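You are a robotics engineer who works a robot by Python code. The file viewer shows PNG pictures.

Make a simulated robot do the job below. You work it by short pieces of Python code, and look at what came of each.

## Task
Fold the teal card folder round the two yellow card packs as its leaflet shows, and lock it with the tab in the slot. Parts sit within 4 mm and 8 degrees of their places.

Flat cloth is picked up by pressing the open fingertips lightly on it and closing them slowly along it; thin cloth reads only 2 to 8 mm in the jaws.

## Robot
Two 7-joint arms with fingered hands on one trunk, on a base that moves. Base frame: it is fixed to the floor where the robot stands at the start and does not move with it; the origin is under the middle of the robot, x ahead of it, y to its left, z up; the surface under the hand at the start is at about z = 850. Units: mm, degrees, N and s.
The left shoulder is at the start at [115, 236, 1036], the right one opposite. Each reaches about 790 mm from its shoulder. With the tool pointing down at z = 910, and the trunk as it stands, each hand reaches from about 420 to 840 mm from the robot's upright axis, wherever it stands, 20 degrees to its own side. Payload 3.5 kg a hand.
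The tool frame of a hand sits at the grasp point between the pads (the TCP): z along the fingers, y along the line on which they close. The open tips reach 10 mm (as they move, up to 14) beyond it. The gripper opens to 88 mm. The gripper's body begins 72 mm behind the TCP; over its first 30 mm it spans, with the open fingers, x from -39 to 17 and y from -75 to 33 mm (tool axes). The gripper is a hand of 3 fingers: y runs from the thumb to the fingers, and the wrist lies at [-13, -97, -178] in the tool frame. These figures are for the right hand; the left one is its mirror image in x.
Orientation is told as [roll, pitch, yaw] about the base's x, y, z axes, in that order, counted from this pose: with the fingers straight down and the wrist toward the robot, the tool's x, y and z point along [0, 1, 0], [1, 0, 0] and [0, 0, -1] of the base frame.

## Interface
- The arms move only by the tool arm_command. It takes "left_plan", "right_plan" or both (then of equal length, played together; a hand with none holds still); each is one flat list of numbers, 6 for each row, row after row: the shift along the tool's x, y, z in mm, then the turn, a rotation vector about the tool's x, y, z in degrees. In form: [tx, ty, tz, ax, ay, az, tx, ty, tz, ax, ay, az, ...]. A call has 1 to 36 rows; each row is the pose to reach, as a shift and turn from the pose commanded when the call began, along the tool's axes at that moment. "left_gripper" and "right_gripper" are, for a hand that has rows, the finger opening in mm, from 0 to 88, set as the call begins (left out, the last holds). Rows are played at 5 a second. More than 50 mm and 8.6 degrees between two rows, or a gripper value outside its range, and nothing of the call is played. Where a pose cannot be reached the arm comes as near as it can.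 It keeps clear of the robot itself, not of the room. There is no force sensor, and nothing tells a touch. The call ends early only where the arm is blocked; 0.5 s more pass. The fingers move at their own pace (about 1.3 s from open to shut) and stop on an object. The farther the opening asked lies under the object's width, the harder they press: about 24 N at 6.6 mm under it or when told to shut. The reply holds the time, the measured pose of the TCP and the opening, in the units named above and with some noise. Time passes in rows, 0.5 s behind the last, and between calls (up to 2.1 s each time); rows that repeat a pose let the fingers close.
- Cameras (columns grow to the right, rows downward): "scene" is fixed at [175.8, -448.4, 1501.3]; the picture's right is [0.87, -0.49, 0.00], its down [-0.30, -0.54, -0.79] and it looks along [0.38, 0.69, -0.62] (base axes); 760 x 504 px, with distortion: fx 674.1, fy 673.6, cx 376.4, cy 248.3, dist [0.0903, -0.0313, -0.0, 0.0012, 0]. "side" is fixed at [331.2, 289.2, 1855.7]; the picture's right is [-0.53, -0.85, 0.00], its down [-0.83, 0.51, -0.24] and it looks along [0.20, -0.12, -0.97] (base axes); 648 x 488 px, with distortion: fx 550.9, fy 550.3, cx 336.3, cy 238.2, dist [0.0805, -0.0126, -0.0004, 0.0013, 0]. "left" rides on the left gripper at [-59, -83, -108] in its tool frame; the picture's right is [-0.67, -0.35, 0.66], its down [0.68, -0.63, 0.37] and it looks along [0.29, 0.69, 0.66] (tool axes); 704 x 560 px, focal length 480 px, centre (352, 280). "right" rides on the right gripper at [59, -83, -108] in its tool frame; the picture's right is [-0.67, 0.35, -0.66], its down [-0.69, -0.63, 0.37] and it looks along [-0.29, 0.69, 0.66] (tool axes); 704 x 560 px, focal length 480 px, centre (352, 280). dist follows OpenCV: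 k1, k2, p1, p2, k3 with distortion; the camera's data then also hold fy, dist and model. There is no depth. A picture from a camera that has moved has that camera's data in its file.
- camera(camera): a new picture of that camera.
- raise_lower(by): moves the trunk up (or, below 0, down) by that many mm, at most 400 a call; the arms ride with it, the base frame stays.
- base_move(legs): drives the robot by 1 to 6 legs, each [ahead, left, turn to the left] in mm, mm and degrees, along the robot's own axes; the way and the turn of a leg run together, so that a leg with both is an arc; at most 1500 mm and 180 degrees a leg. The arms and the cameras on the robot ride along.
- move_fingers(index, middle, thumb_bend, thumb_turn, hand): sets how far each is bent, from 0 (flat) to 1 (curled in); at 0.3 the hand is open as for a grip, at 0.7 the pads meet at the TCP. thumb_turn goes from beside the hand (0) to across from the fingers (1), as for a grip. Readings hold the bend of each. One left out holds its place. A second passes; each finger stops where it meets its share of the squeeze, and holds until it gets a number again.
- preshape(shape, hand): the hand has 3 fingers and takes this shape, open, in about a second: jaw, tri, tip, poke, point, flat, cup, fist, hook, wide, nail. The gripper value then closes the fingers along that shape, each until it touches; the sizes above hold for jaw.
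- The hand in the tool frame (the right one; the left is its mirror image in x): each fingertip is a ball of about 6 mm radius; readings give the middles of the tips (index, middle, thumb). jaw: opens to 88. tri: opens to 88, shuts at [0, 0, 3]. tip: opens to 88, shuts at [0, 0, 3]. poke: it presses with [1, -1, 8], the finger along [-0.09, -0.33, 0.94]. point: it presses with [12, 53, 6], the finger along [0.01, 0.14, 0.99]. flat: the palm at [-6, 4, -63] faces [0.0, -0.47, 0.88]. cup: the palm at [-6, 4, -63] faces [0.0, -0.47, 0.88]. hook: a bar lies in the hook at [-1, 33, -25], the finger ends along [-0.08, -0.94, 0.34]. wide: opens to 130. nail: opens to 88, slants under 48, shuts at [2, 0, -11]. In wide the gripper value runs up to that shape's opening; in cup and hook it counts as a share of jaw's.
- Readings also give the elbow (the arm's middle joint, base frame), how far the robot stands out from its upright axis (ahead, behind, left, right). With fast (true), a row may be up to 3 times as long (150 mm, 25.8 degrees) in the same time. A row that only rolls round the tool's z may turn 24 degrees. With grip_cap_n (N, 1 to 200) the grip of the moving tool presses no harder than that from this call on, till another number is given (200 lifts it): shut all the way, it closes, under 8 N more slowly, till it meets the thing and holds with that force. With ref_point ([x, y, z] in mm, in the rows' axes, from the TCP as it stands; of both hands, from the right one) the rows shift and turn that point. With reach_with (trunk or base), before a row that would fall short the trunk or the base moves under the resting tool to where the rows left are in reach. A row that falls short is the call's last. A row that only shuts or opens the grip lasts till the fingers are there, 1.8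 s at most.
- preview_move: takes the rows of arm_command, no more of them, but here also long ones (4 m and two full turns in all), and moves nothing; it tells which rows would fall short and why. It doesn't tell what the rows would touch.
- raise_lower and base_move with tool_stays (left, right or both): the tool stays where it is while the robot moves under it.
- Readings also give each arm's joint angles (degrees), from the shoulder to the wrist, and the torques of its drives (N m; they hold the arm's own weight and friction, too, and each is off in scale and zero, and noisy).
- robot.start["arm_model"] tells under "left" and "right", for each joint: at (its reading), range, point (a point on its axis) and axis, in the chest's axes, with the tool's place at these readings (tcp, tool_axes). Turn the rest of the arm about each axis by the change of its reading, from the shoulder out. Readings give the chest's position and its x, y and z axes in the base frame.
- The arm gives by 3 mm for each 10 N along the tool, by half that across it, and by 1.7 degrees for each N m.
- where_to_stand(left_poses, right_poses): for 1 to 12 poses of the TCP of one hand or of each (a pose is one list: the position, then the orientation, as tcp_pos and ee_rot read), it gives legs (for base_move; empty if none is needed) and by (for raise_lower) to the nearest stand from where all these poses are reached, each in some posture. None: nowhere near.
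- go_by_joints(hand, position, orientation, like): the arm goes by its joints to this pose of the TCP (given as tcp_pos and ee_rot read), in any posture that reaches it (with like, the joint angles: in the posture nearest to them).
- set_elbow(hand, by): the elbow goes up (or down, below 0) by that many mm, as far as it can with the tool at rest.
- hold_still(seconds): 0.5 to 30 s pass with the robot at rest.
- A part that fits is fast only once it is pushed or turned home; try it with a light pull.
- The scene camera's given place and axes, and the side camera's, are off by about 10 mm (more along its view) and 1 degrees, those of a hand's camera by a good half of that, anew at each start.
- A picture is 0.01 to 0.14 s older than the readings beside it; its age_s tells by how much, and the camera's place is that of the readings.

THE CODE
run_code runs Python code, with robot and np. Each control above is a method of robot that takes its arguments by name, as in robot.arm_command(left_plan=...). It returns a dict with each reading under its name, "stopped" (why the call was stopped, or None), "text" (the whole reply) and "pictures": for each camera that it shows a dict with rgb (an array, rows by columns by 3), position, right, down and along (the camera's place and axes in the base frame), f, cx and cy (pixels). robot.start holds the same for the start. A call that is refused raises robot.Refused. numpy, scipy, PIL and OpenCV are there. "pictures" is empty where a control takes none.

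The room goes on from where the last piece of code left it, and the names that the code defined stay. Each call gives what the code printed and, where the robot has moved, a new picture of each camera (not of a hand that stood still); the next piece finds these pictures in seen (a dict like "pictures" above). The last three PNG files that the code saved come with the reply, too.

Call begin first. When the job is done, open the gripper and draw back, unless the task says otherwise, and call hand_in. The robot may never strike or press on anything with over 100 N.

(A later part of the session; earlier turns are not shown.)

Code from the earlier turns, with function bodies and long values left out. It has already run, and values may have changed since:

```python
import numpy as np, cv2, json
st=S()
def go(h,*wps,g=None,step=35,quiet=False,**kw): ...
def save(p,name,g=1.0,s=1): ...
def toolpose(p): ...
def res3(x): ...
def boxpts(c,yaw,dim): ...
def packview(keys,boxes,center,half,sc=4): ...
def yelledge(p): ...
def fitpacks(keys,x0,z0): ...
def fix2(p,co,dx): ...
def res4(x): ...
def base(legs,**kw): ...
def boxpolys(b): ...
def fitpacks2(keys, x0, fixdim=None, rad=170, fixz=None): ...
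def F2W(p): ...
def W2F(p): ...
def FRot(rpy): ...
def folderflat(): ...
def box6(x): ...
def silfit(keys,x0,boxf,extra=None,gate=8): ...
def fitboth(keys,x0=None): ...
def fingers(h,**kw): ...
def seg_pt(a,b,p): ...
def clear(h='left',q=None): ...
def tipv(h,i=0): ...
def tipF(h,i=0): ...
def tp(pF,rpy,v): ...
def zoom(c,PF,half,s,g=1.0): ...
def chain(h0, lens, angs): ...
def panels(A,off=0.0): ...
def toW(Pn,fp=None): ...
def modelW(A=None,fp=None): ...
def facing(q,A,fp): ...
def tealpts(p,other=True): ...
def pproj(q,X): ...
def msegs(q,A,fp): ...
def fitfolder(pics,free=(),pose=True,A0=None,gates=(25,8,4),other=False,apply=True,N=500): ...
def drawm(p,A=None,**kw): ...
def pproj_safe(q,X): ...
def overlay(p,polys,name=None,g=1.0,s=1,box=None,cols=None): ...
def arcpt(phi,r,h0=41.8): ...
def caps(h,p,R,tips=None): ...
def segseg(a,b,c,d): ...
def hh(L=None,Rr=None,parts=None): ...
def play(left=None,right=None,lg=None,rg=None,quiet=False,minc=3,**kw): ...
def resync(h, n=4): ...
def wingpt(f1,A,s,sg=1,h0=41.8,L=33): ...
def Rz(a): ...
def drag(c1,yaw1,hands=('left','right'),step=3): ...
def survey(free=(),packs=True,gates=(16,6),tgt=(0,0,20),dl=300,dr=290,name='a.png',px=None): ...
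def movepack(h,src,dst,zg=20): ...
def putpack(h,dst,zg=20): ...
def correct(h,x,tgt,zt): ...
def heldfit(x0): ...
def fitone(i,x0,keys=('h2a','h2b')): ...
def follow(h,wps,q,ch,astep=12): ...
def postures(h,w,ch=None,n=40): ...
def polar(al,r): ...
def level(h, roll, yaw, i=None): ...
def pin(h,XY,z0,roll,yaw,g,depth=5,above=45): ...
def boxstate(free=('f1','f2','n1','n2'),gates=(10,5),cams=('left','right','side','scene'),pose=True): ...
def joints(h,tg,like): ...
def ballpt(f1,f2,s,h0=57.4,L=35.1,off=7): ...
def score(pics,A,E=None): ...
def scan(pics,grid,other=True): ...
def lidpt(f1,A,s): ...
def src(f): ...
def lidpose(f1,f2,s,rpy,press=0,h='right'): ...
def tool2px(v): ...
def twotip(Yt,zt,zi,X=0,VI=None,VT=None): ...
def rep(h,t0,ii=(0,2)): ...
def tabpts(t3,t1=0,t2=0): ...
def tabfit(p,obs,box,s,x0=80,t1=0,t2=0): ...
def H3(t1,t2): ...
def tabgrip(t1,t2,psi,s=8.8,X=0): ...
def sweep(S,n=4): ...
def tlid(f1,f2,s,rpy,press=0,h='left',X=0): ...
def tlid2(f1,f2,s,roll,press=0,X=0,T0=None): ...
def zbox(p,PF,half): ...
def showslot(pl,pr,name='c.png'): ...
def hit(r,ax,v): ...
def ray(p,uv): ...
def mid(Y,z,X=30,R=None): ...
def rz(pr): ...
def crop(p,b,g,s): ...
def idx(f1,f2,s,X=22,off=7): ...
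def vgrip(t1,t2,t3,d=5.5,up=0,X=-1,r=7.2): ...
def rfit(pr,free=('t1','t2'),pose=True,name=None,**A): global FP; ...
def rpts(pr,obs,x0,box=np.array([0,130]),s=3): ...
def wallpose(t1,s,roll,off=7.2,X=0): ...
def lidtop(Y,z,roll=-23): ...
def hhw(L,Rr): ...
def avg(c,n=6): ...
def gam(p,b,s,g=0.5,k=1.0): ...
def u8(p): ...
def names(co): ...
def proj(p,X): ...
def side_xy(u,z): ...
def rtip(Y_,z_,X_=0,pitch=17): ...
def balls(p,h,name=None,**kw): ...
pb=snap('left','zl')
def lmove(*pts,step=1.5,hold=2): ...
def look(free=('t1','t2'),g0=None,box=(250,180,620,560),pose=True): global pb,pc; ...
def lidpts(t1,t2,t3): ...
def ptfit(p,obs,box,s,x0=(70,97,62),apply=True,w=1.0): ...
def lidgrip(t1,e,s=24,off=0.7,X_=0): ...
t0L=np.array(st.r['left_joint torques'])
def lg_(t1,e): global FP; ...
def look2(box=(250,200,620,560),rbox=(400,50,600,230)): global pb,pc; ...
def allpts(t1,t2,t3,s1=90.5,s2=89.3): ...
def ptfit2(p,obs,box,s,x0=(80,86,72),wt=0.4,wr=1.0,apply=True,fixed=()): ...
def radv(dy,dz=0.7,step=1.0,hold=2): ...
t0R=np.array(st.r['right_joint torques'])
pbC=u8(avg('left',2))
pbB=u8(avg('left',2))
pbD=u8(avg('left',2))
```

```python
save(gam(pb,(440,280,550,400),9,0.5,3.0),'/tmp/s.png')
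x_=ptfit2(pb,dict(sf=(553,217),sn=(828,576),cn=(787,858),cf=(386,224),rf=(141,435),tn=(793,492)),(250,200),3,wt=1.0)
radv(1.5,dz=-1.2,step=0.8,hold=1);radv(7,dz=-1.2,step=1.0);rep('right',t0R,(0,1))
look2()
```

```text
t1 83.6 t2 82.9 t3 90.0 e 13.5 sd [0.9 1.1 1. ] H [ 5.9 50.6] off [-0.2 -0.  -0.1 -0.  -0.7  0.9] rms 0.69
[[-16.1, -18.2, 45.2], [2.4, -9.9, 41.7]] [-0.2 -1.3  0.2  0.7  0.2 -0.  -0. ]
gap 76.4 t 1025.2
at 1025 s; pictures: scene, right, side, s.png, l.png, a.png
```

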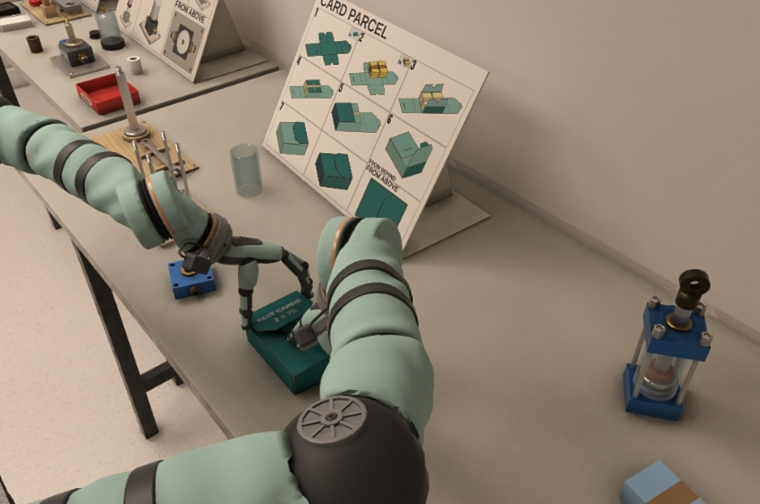

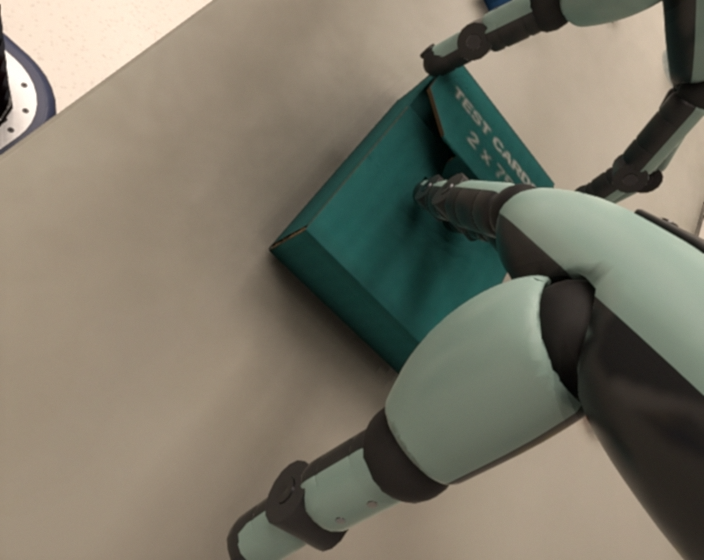

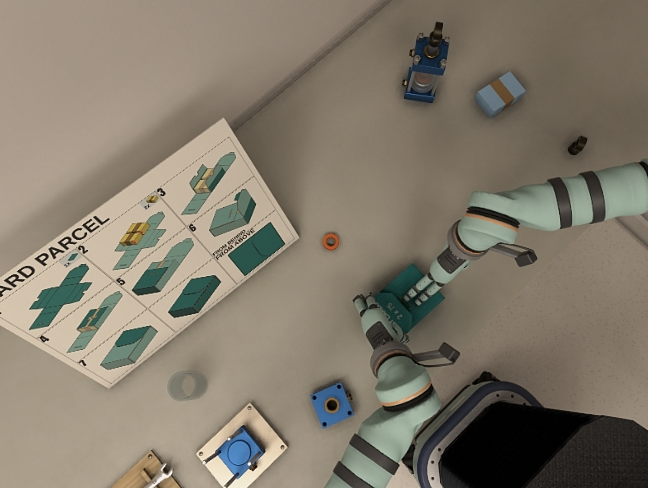

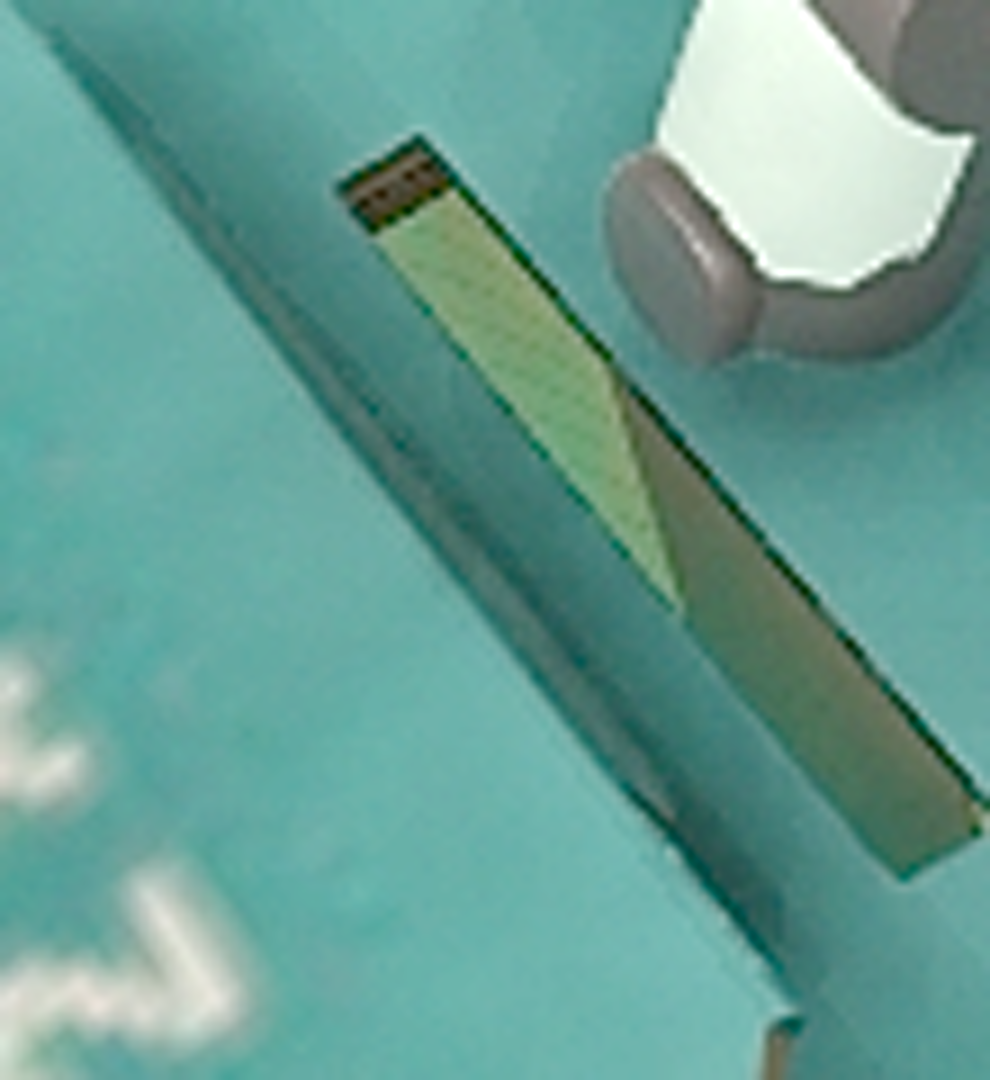

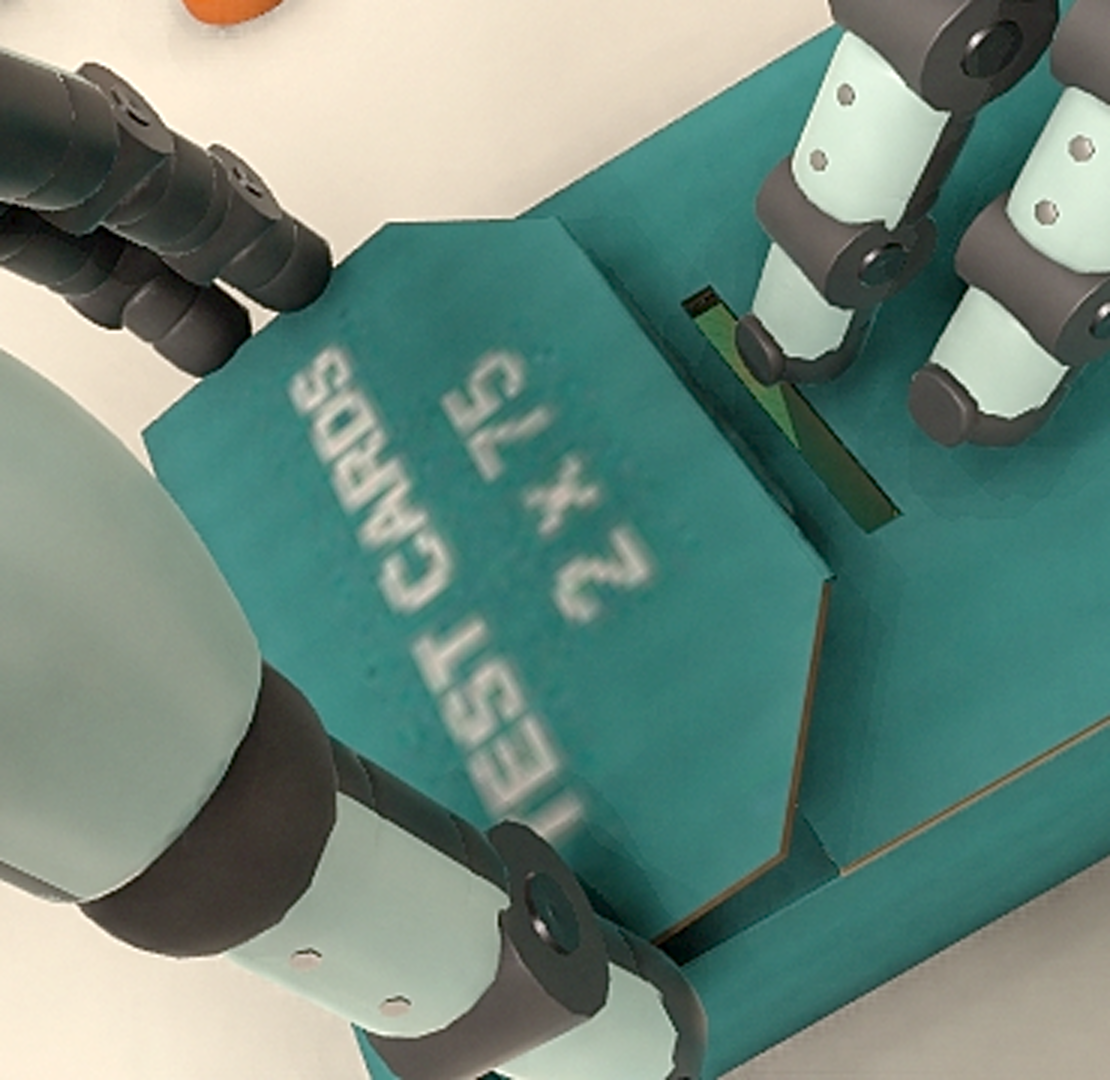

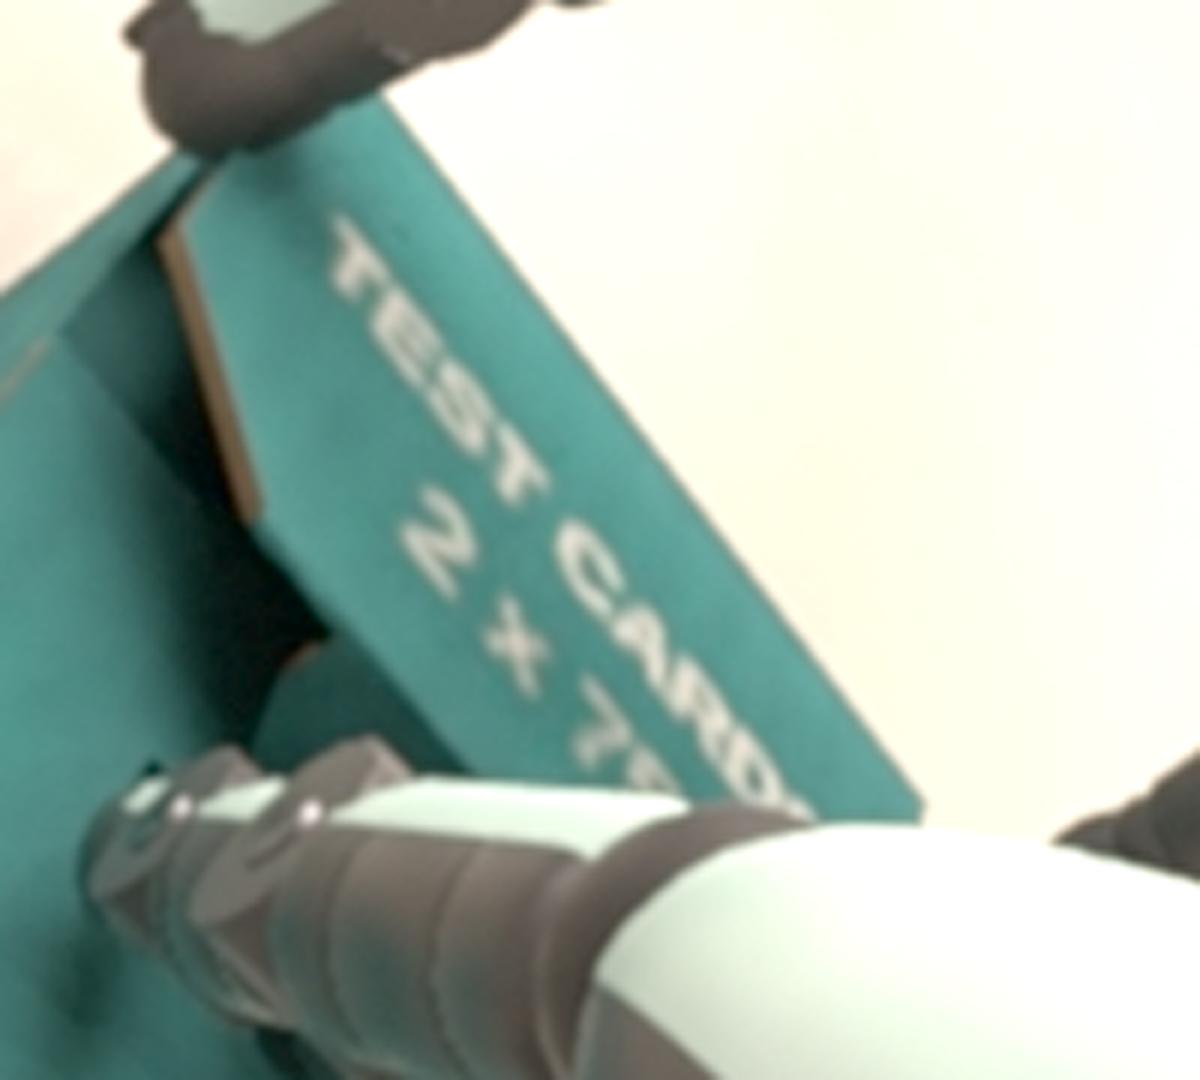

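```python
radv(-9,dz=0.5,step=2.5,hold=1)
t0R=np.array(st.r['right_joint torques']);pbE=u8(avg('left',2))
radv(-9,dz=-3.5,step=1.0,hold=1);rep('right',t0R,(0,1))
radv(-1,dz=-3.5,step=1.2);rep('right',t0R,(0,1))
look2()
save(np.hstack([gam(p_,(440,240,620,420),4,0.5,3.0) for p_ in (pbE,pb)]),'/tmp/s.png')
```

```text
[[-17.6, -33.3, 43.0], [0.5, -24.6, 39.1]] [-1.8 -0.2 -1.   0.3 -0.1 -0.1 -0. ]
[[-15.4, -27.5, 42.9], [3.1, -20.4, 36.9]] [-1.1 -1.9 -1.1  0.2  0.  -0.2  0. ]
gap 76.4 t 1029.9
at 1030 s; pictures: scene, right, side, l.png, a.png, s.png
```

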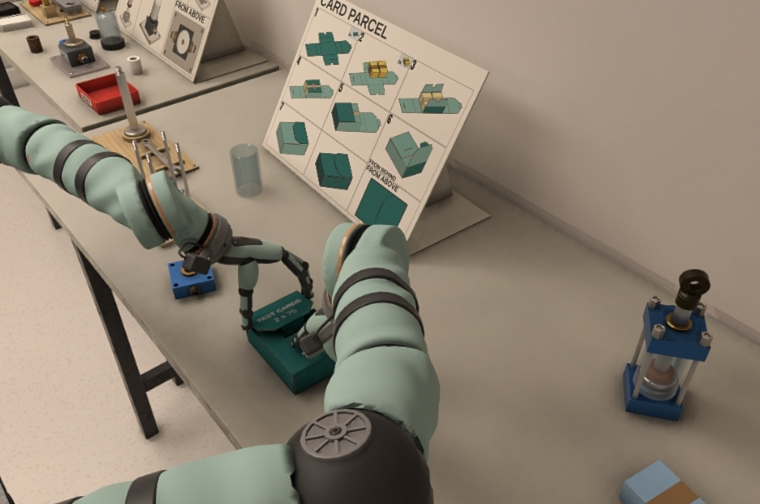

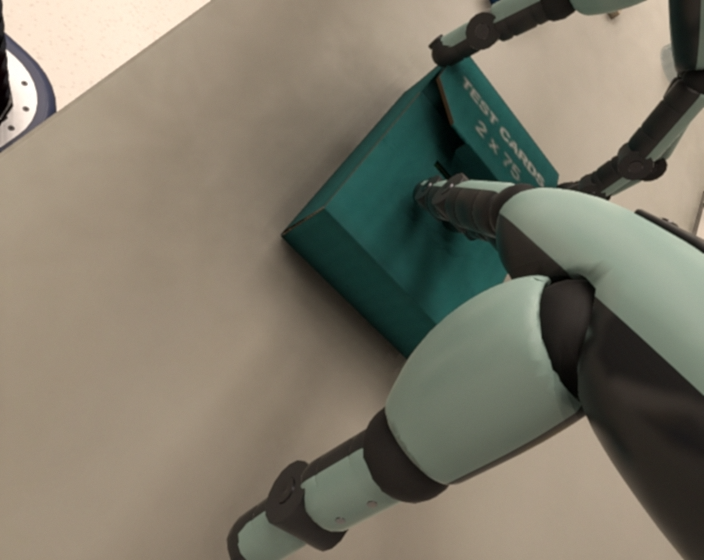

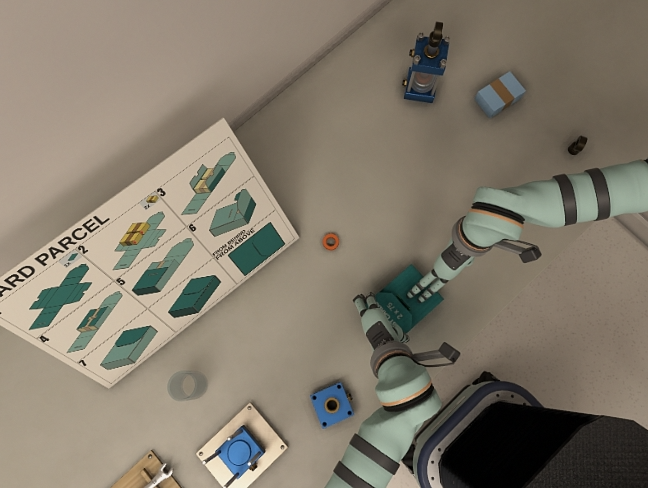

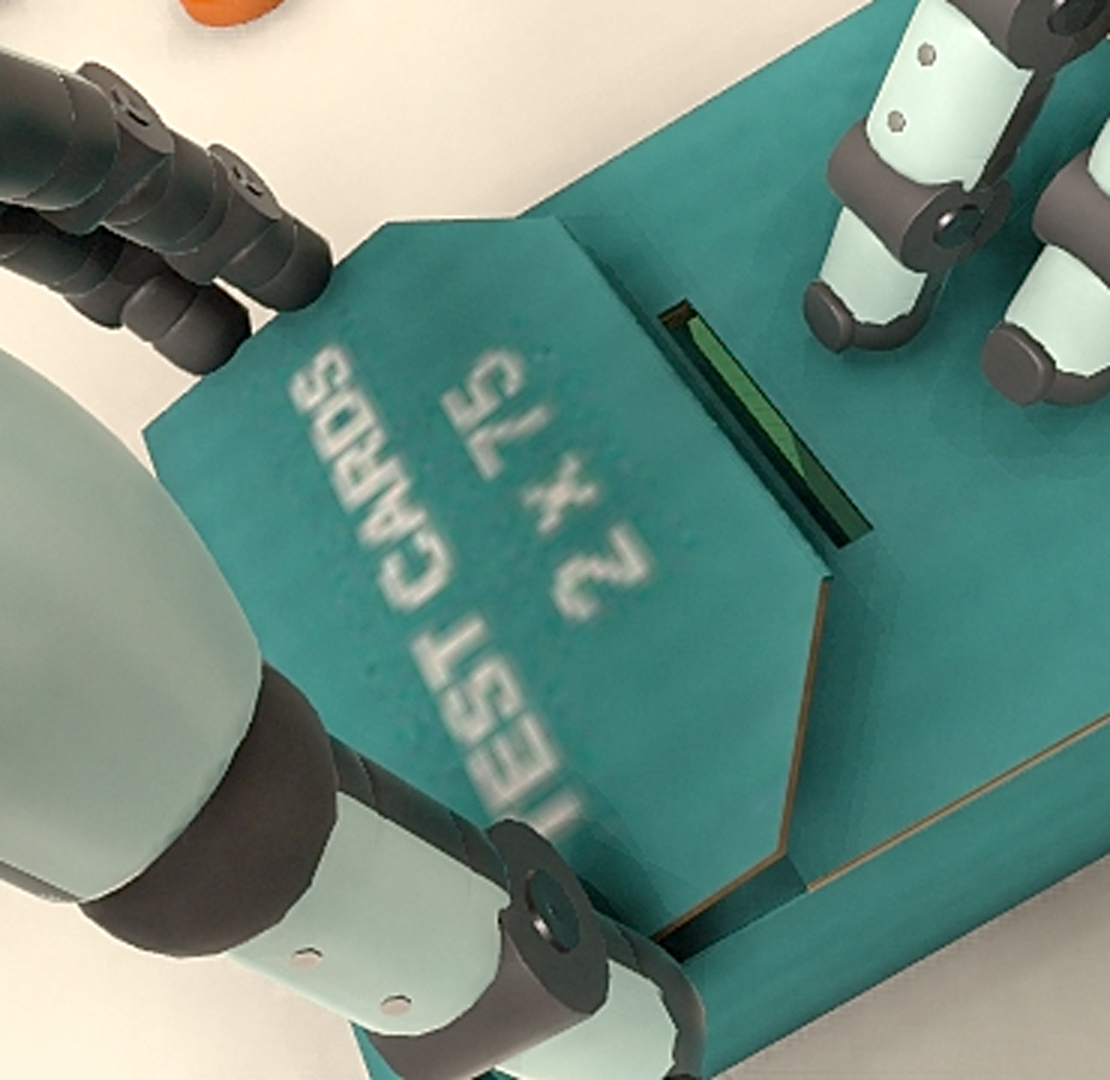

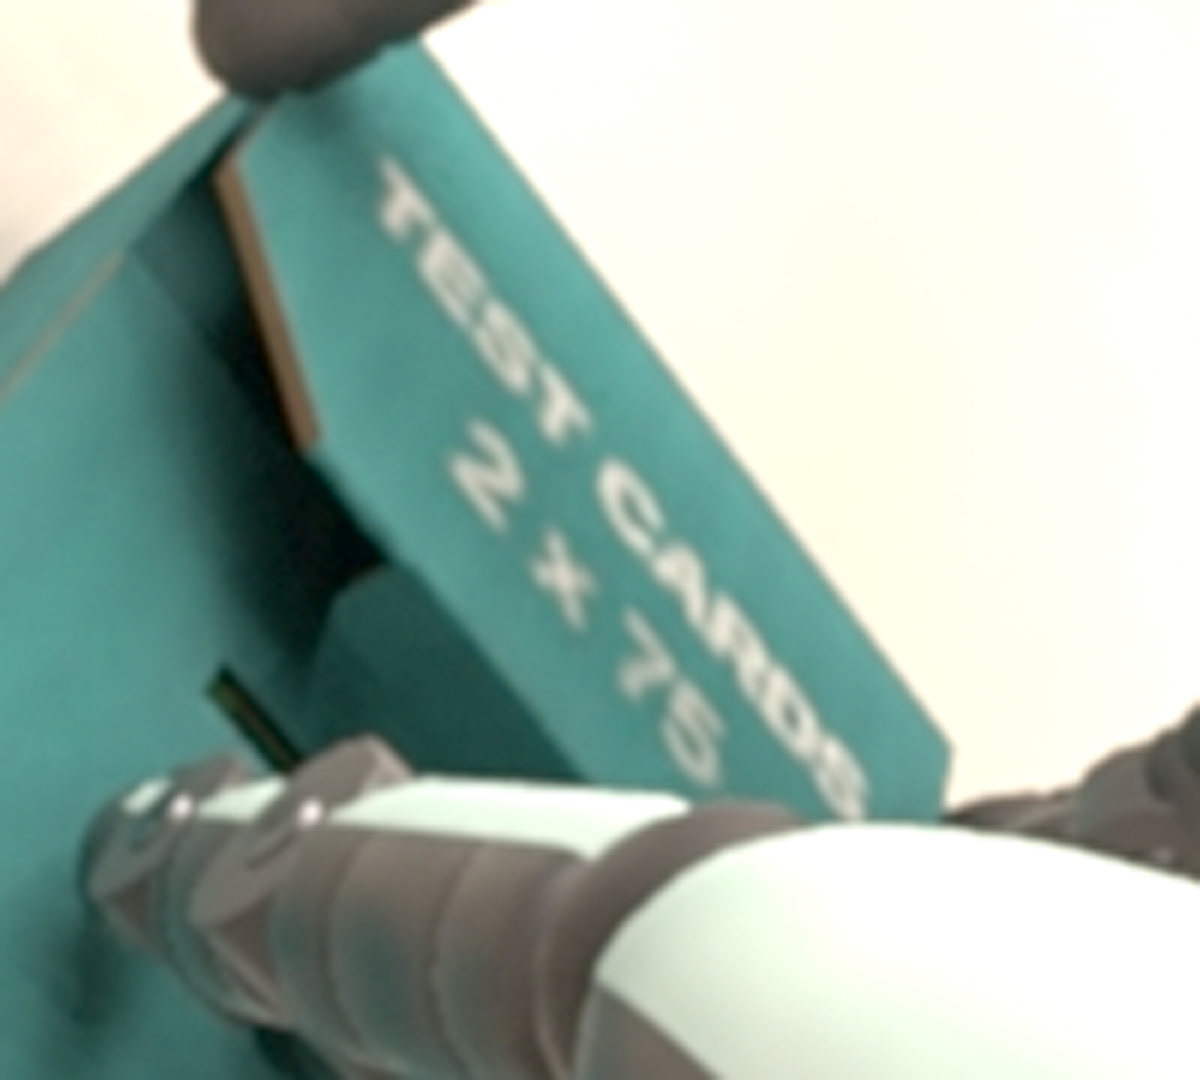

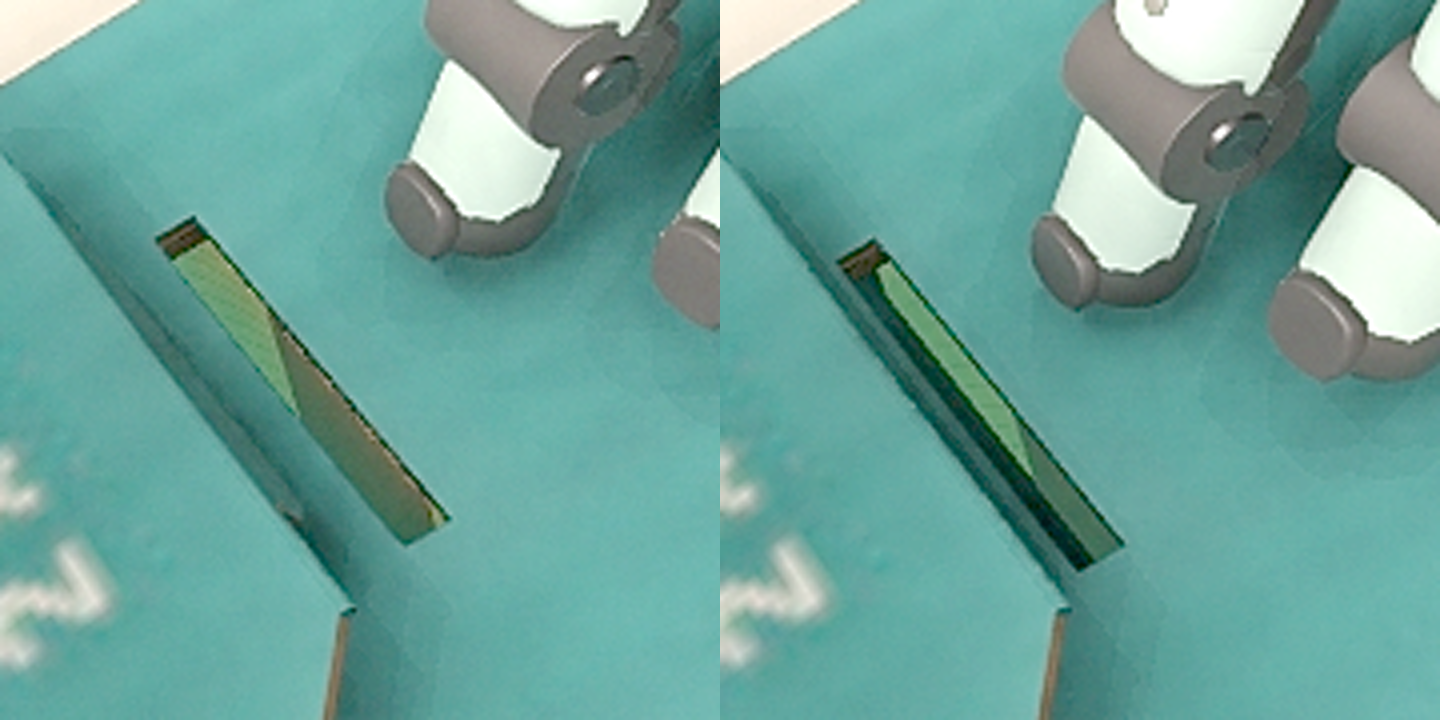

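```python
pbE=pb
lmove((81.5,24.5),step=0.8);rep('left',t0L,(0,1,2))
look2()
save(np.hstack([gam(p_,(440,240,620,420),4,0.5,3.0) for p_ in (pbE,pb)]),'/tmp/s.png')
```

```text
[[37.6, 35.1, 48.3], [44.3, 49.6, 43.3], [-46.2, 40.0, 46.0]] [-0.6  0.7 -0.4 -0.2  0.   0.1 -0. ]
gap 75.3 t 1031.2
at 1031 s; pictures: scene, left, side, l.png, a.png, s.png
```

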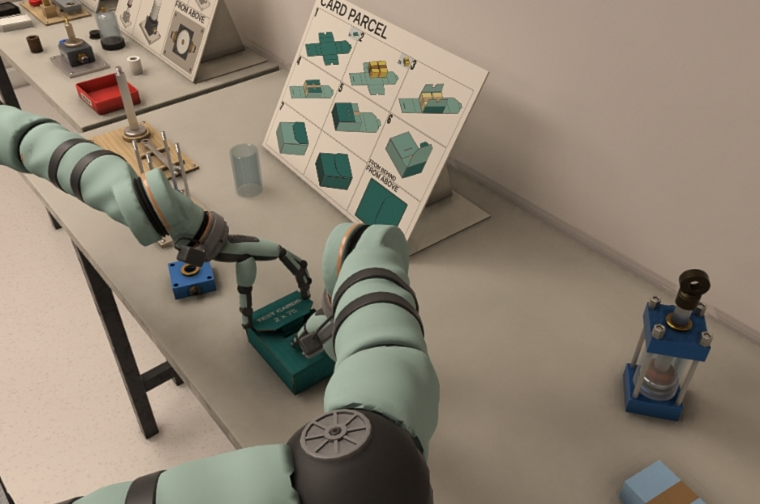

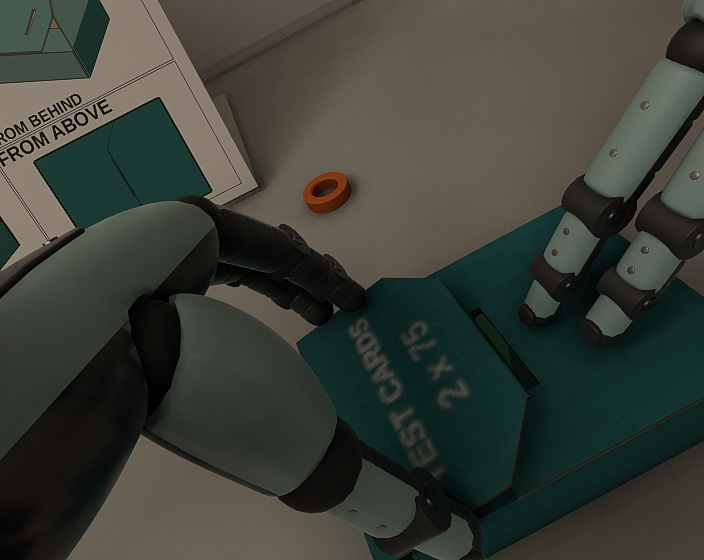

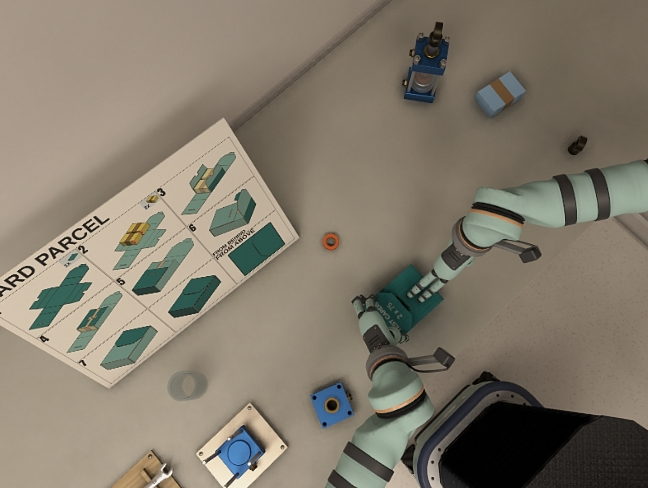

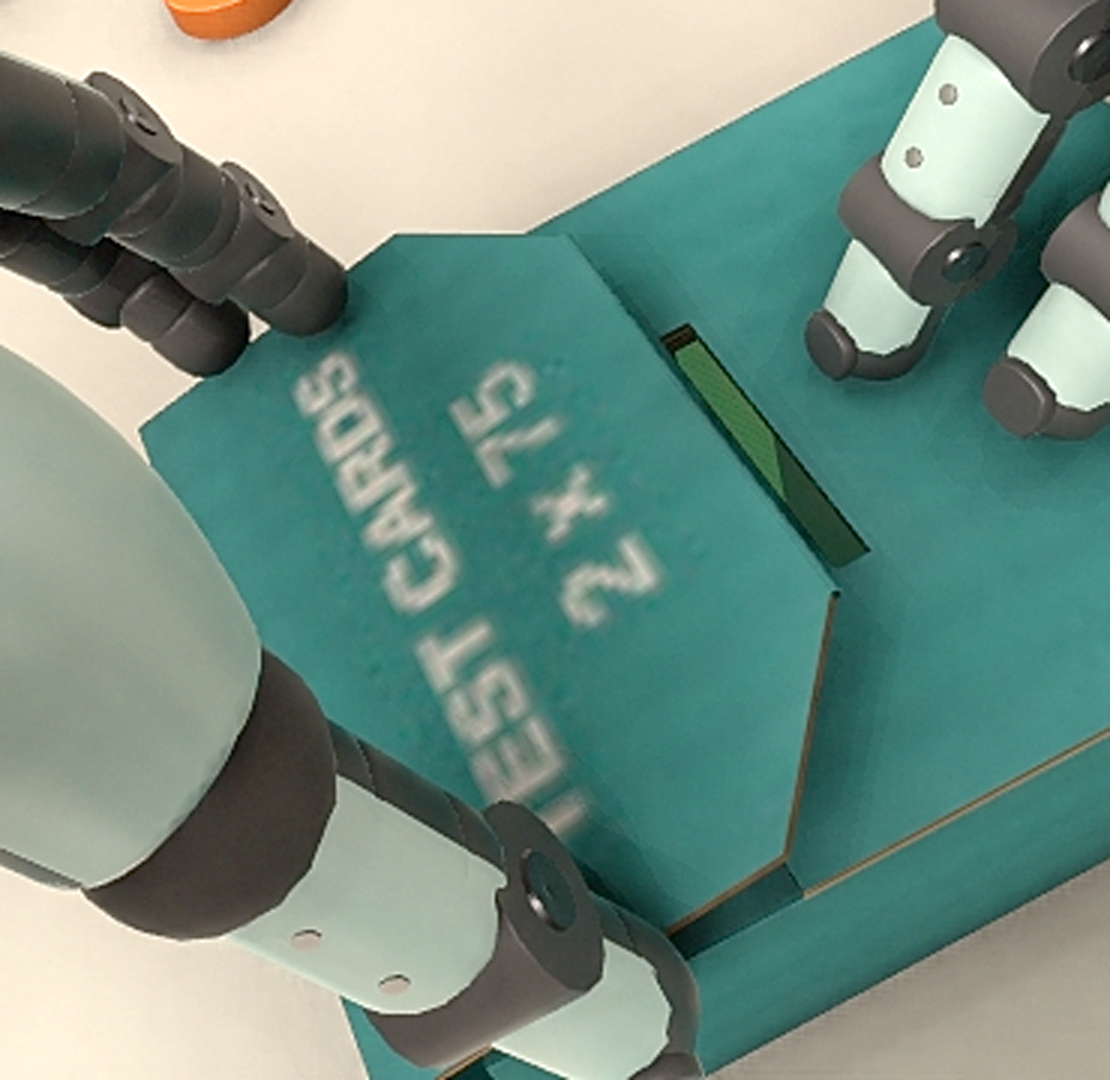

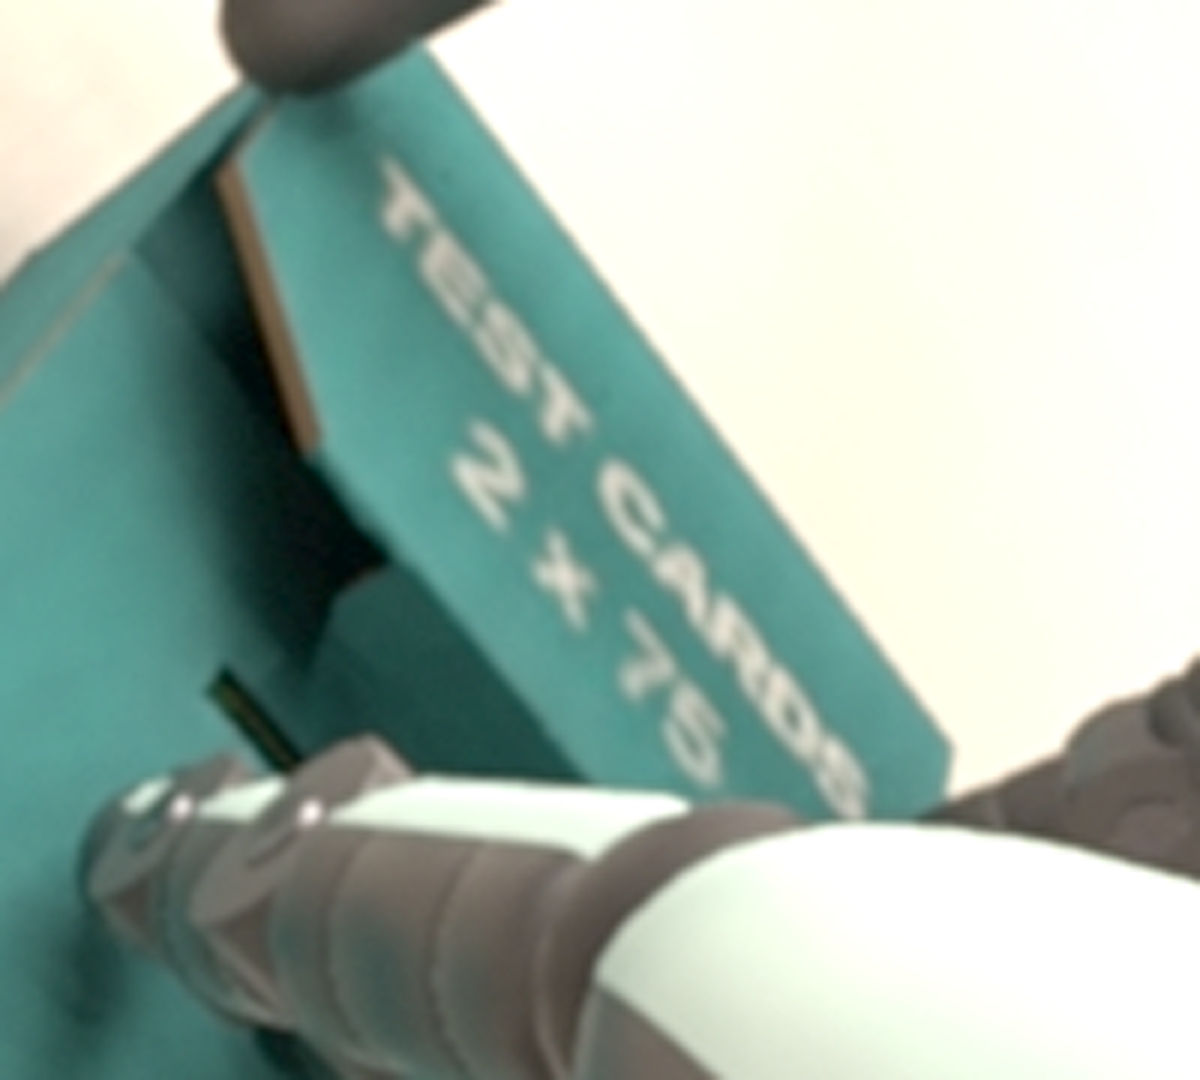

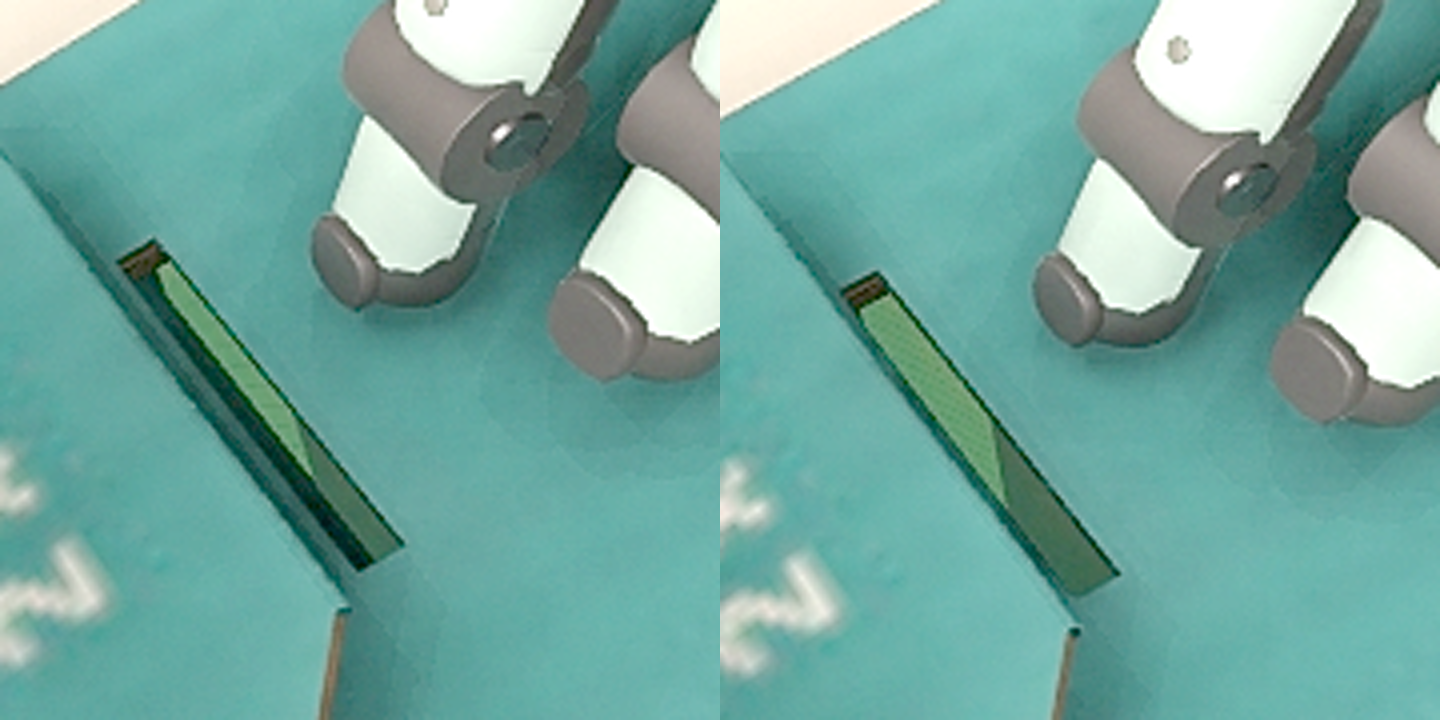

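```python
play(left=[st.cmd['left']]*6,lg=104,quiet=True)
w_=lg_(72,3);go('left',(w_[0]+[0,0,8],w_[1],6),quiet=True);play(left=[st.cmd['left']]*2,quiet=True)
look2(box=(250,200,620,560))
ps_=avg('scene',5);save(gam(ps_,(235,280,335,380),10,0.7,1.5),'/tmp/s.png')
```

```text
gap 99.4 t 1035.4
at 1035 s; pictures: scene, left, side, l.png, a.png, s.png
```

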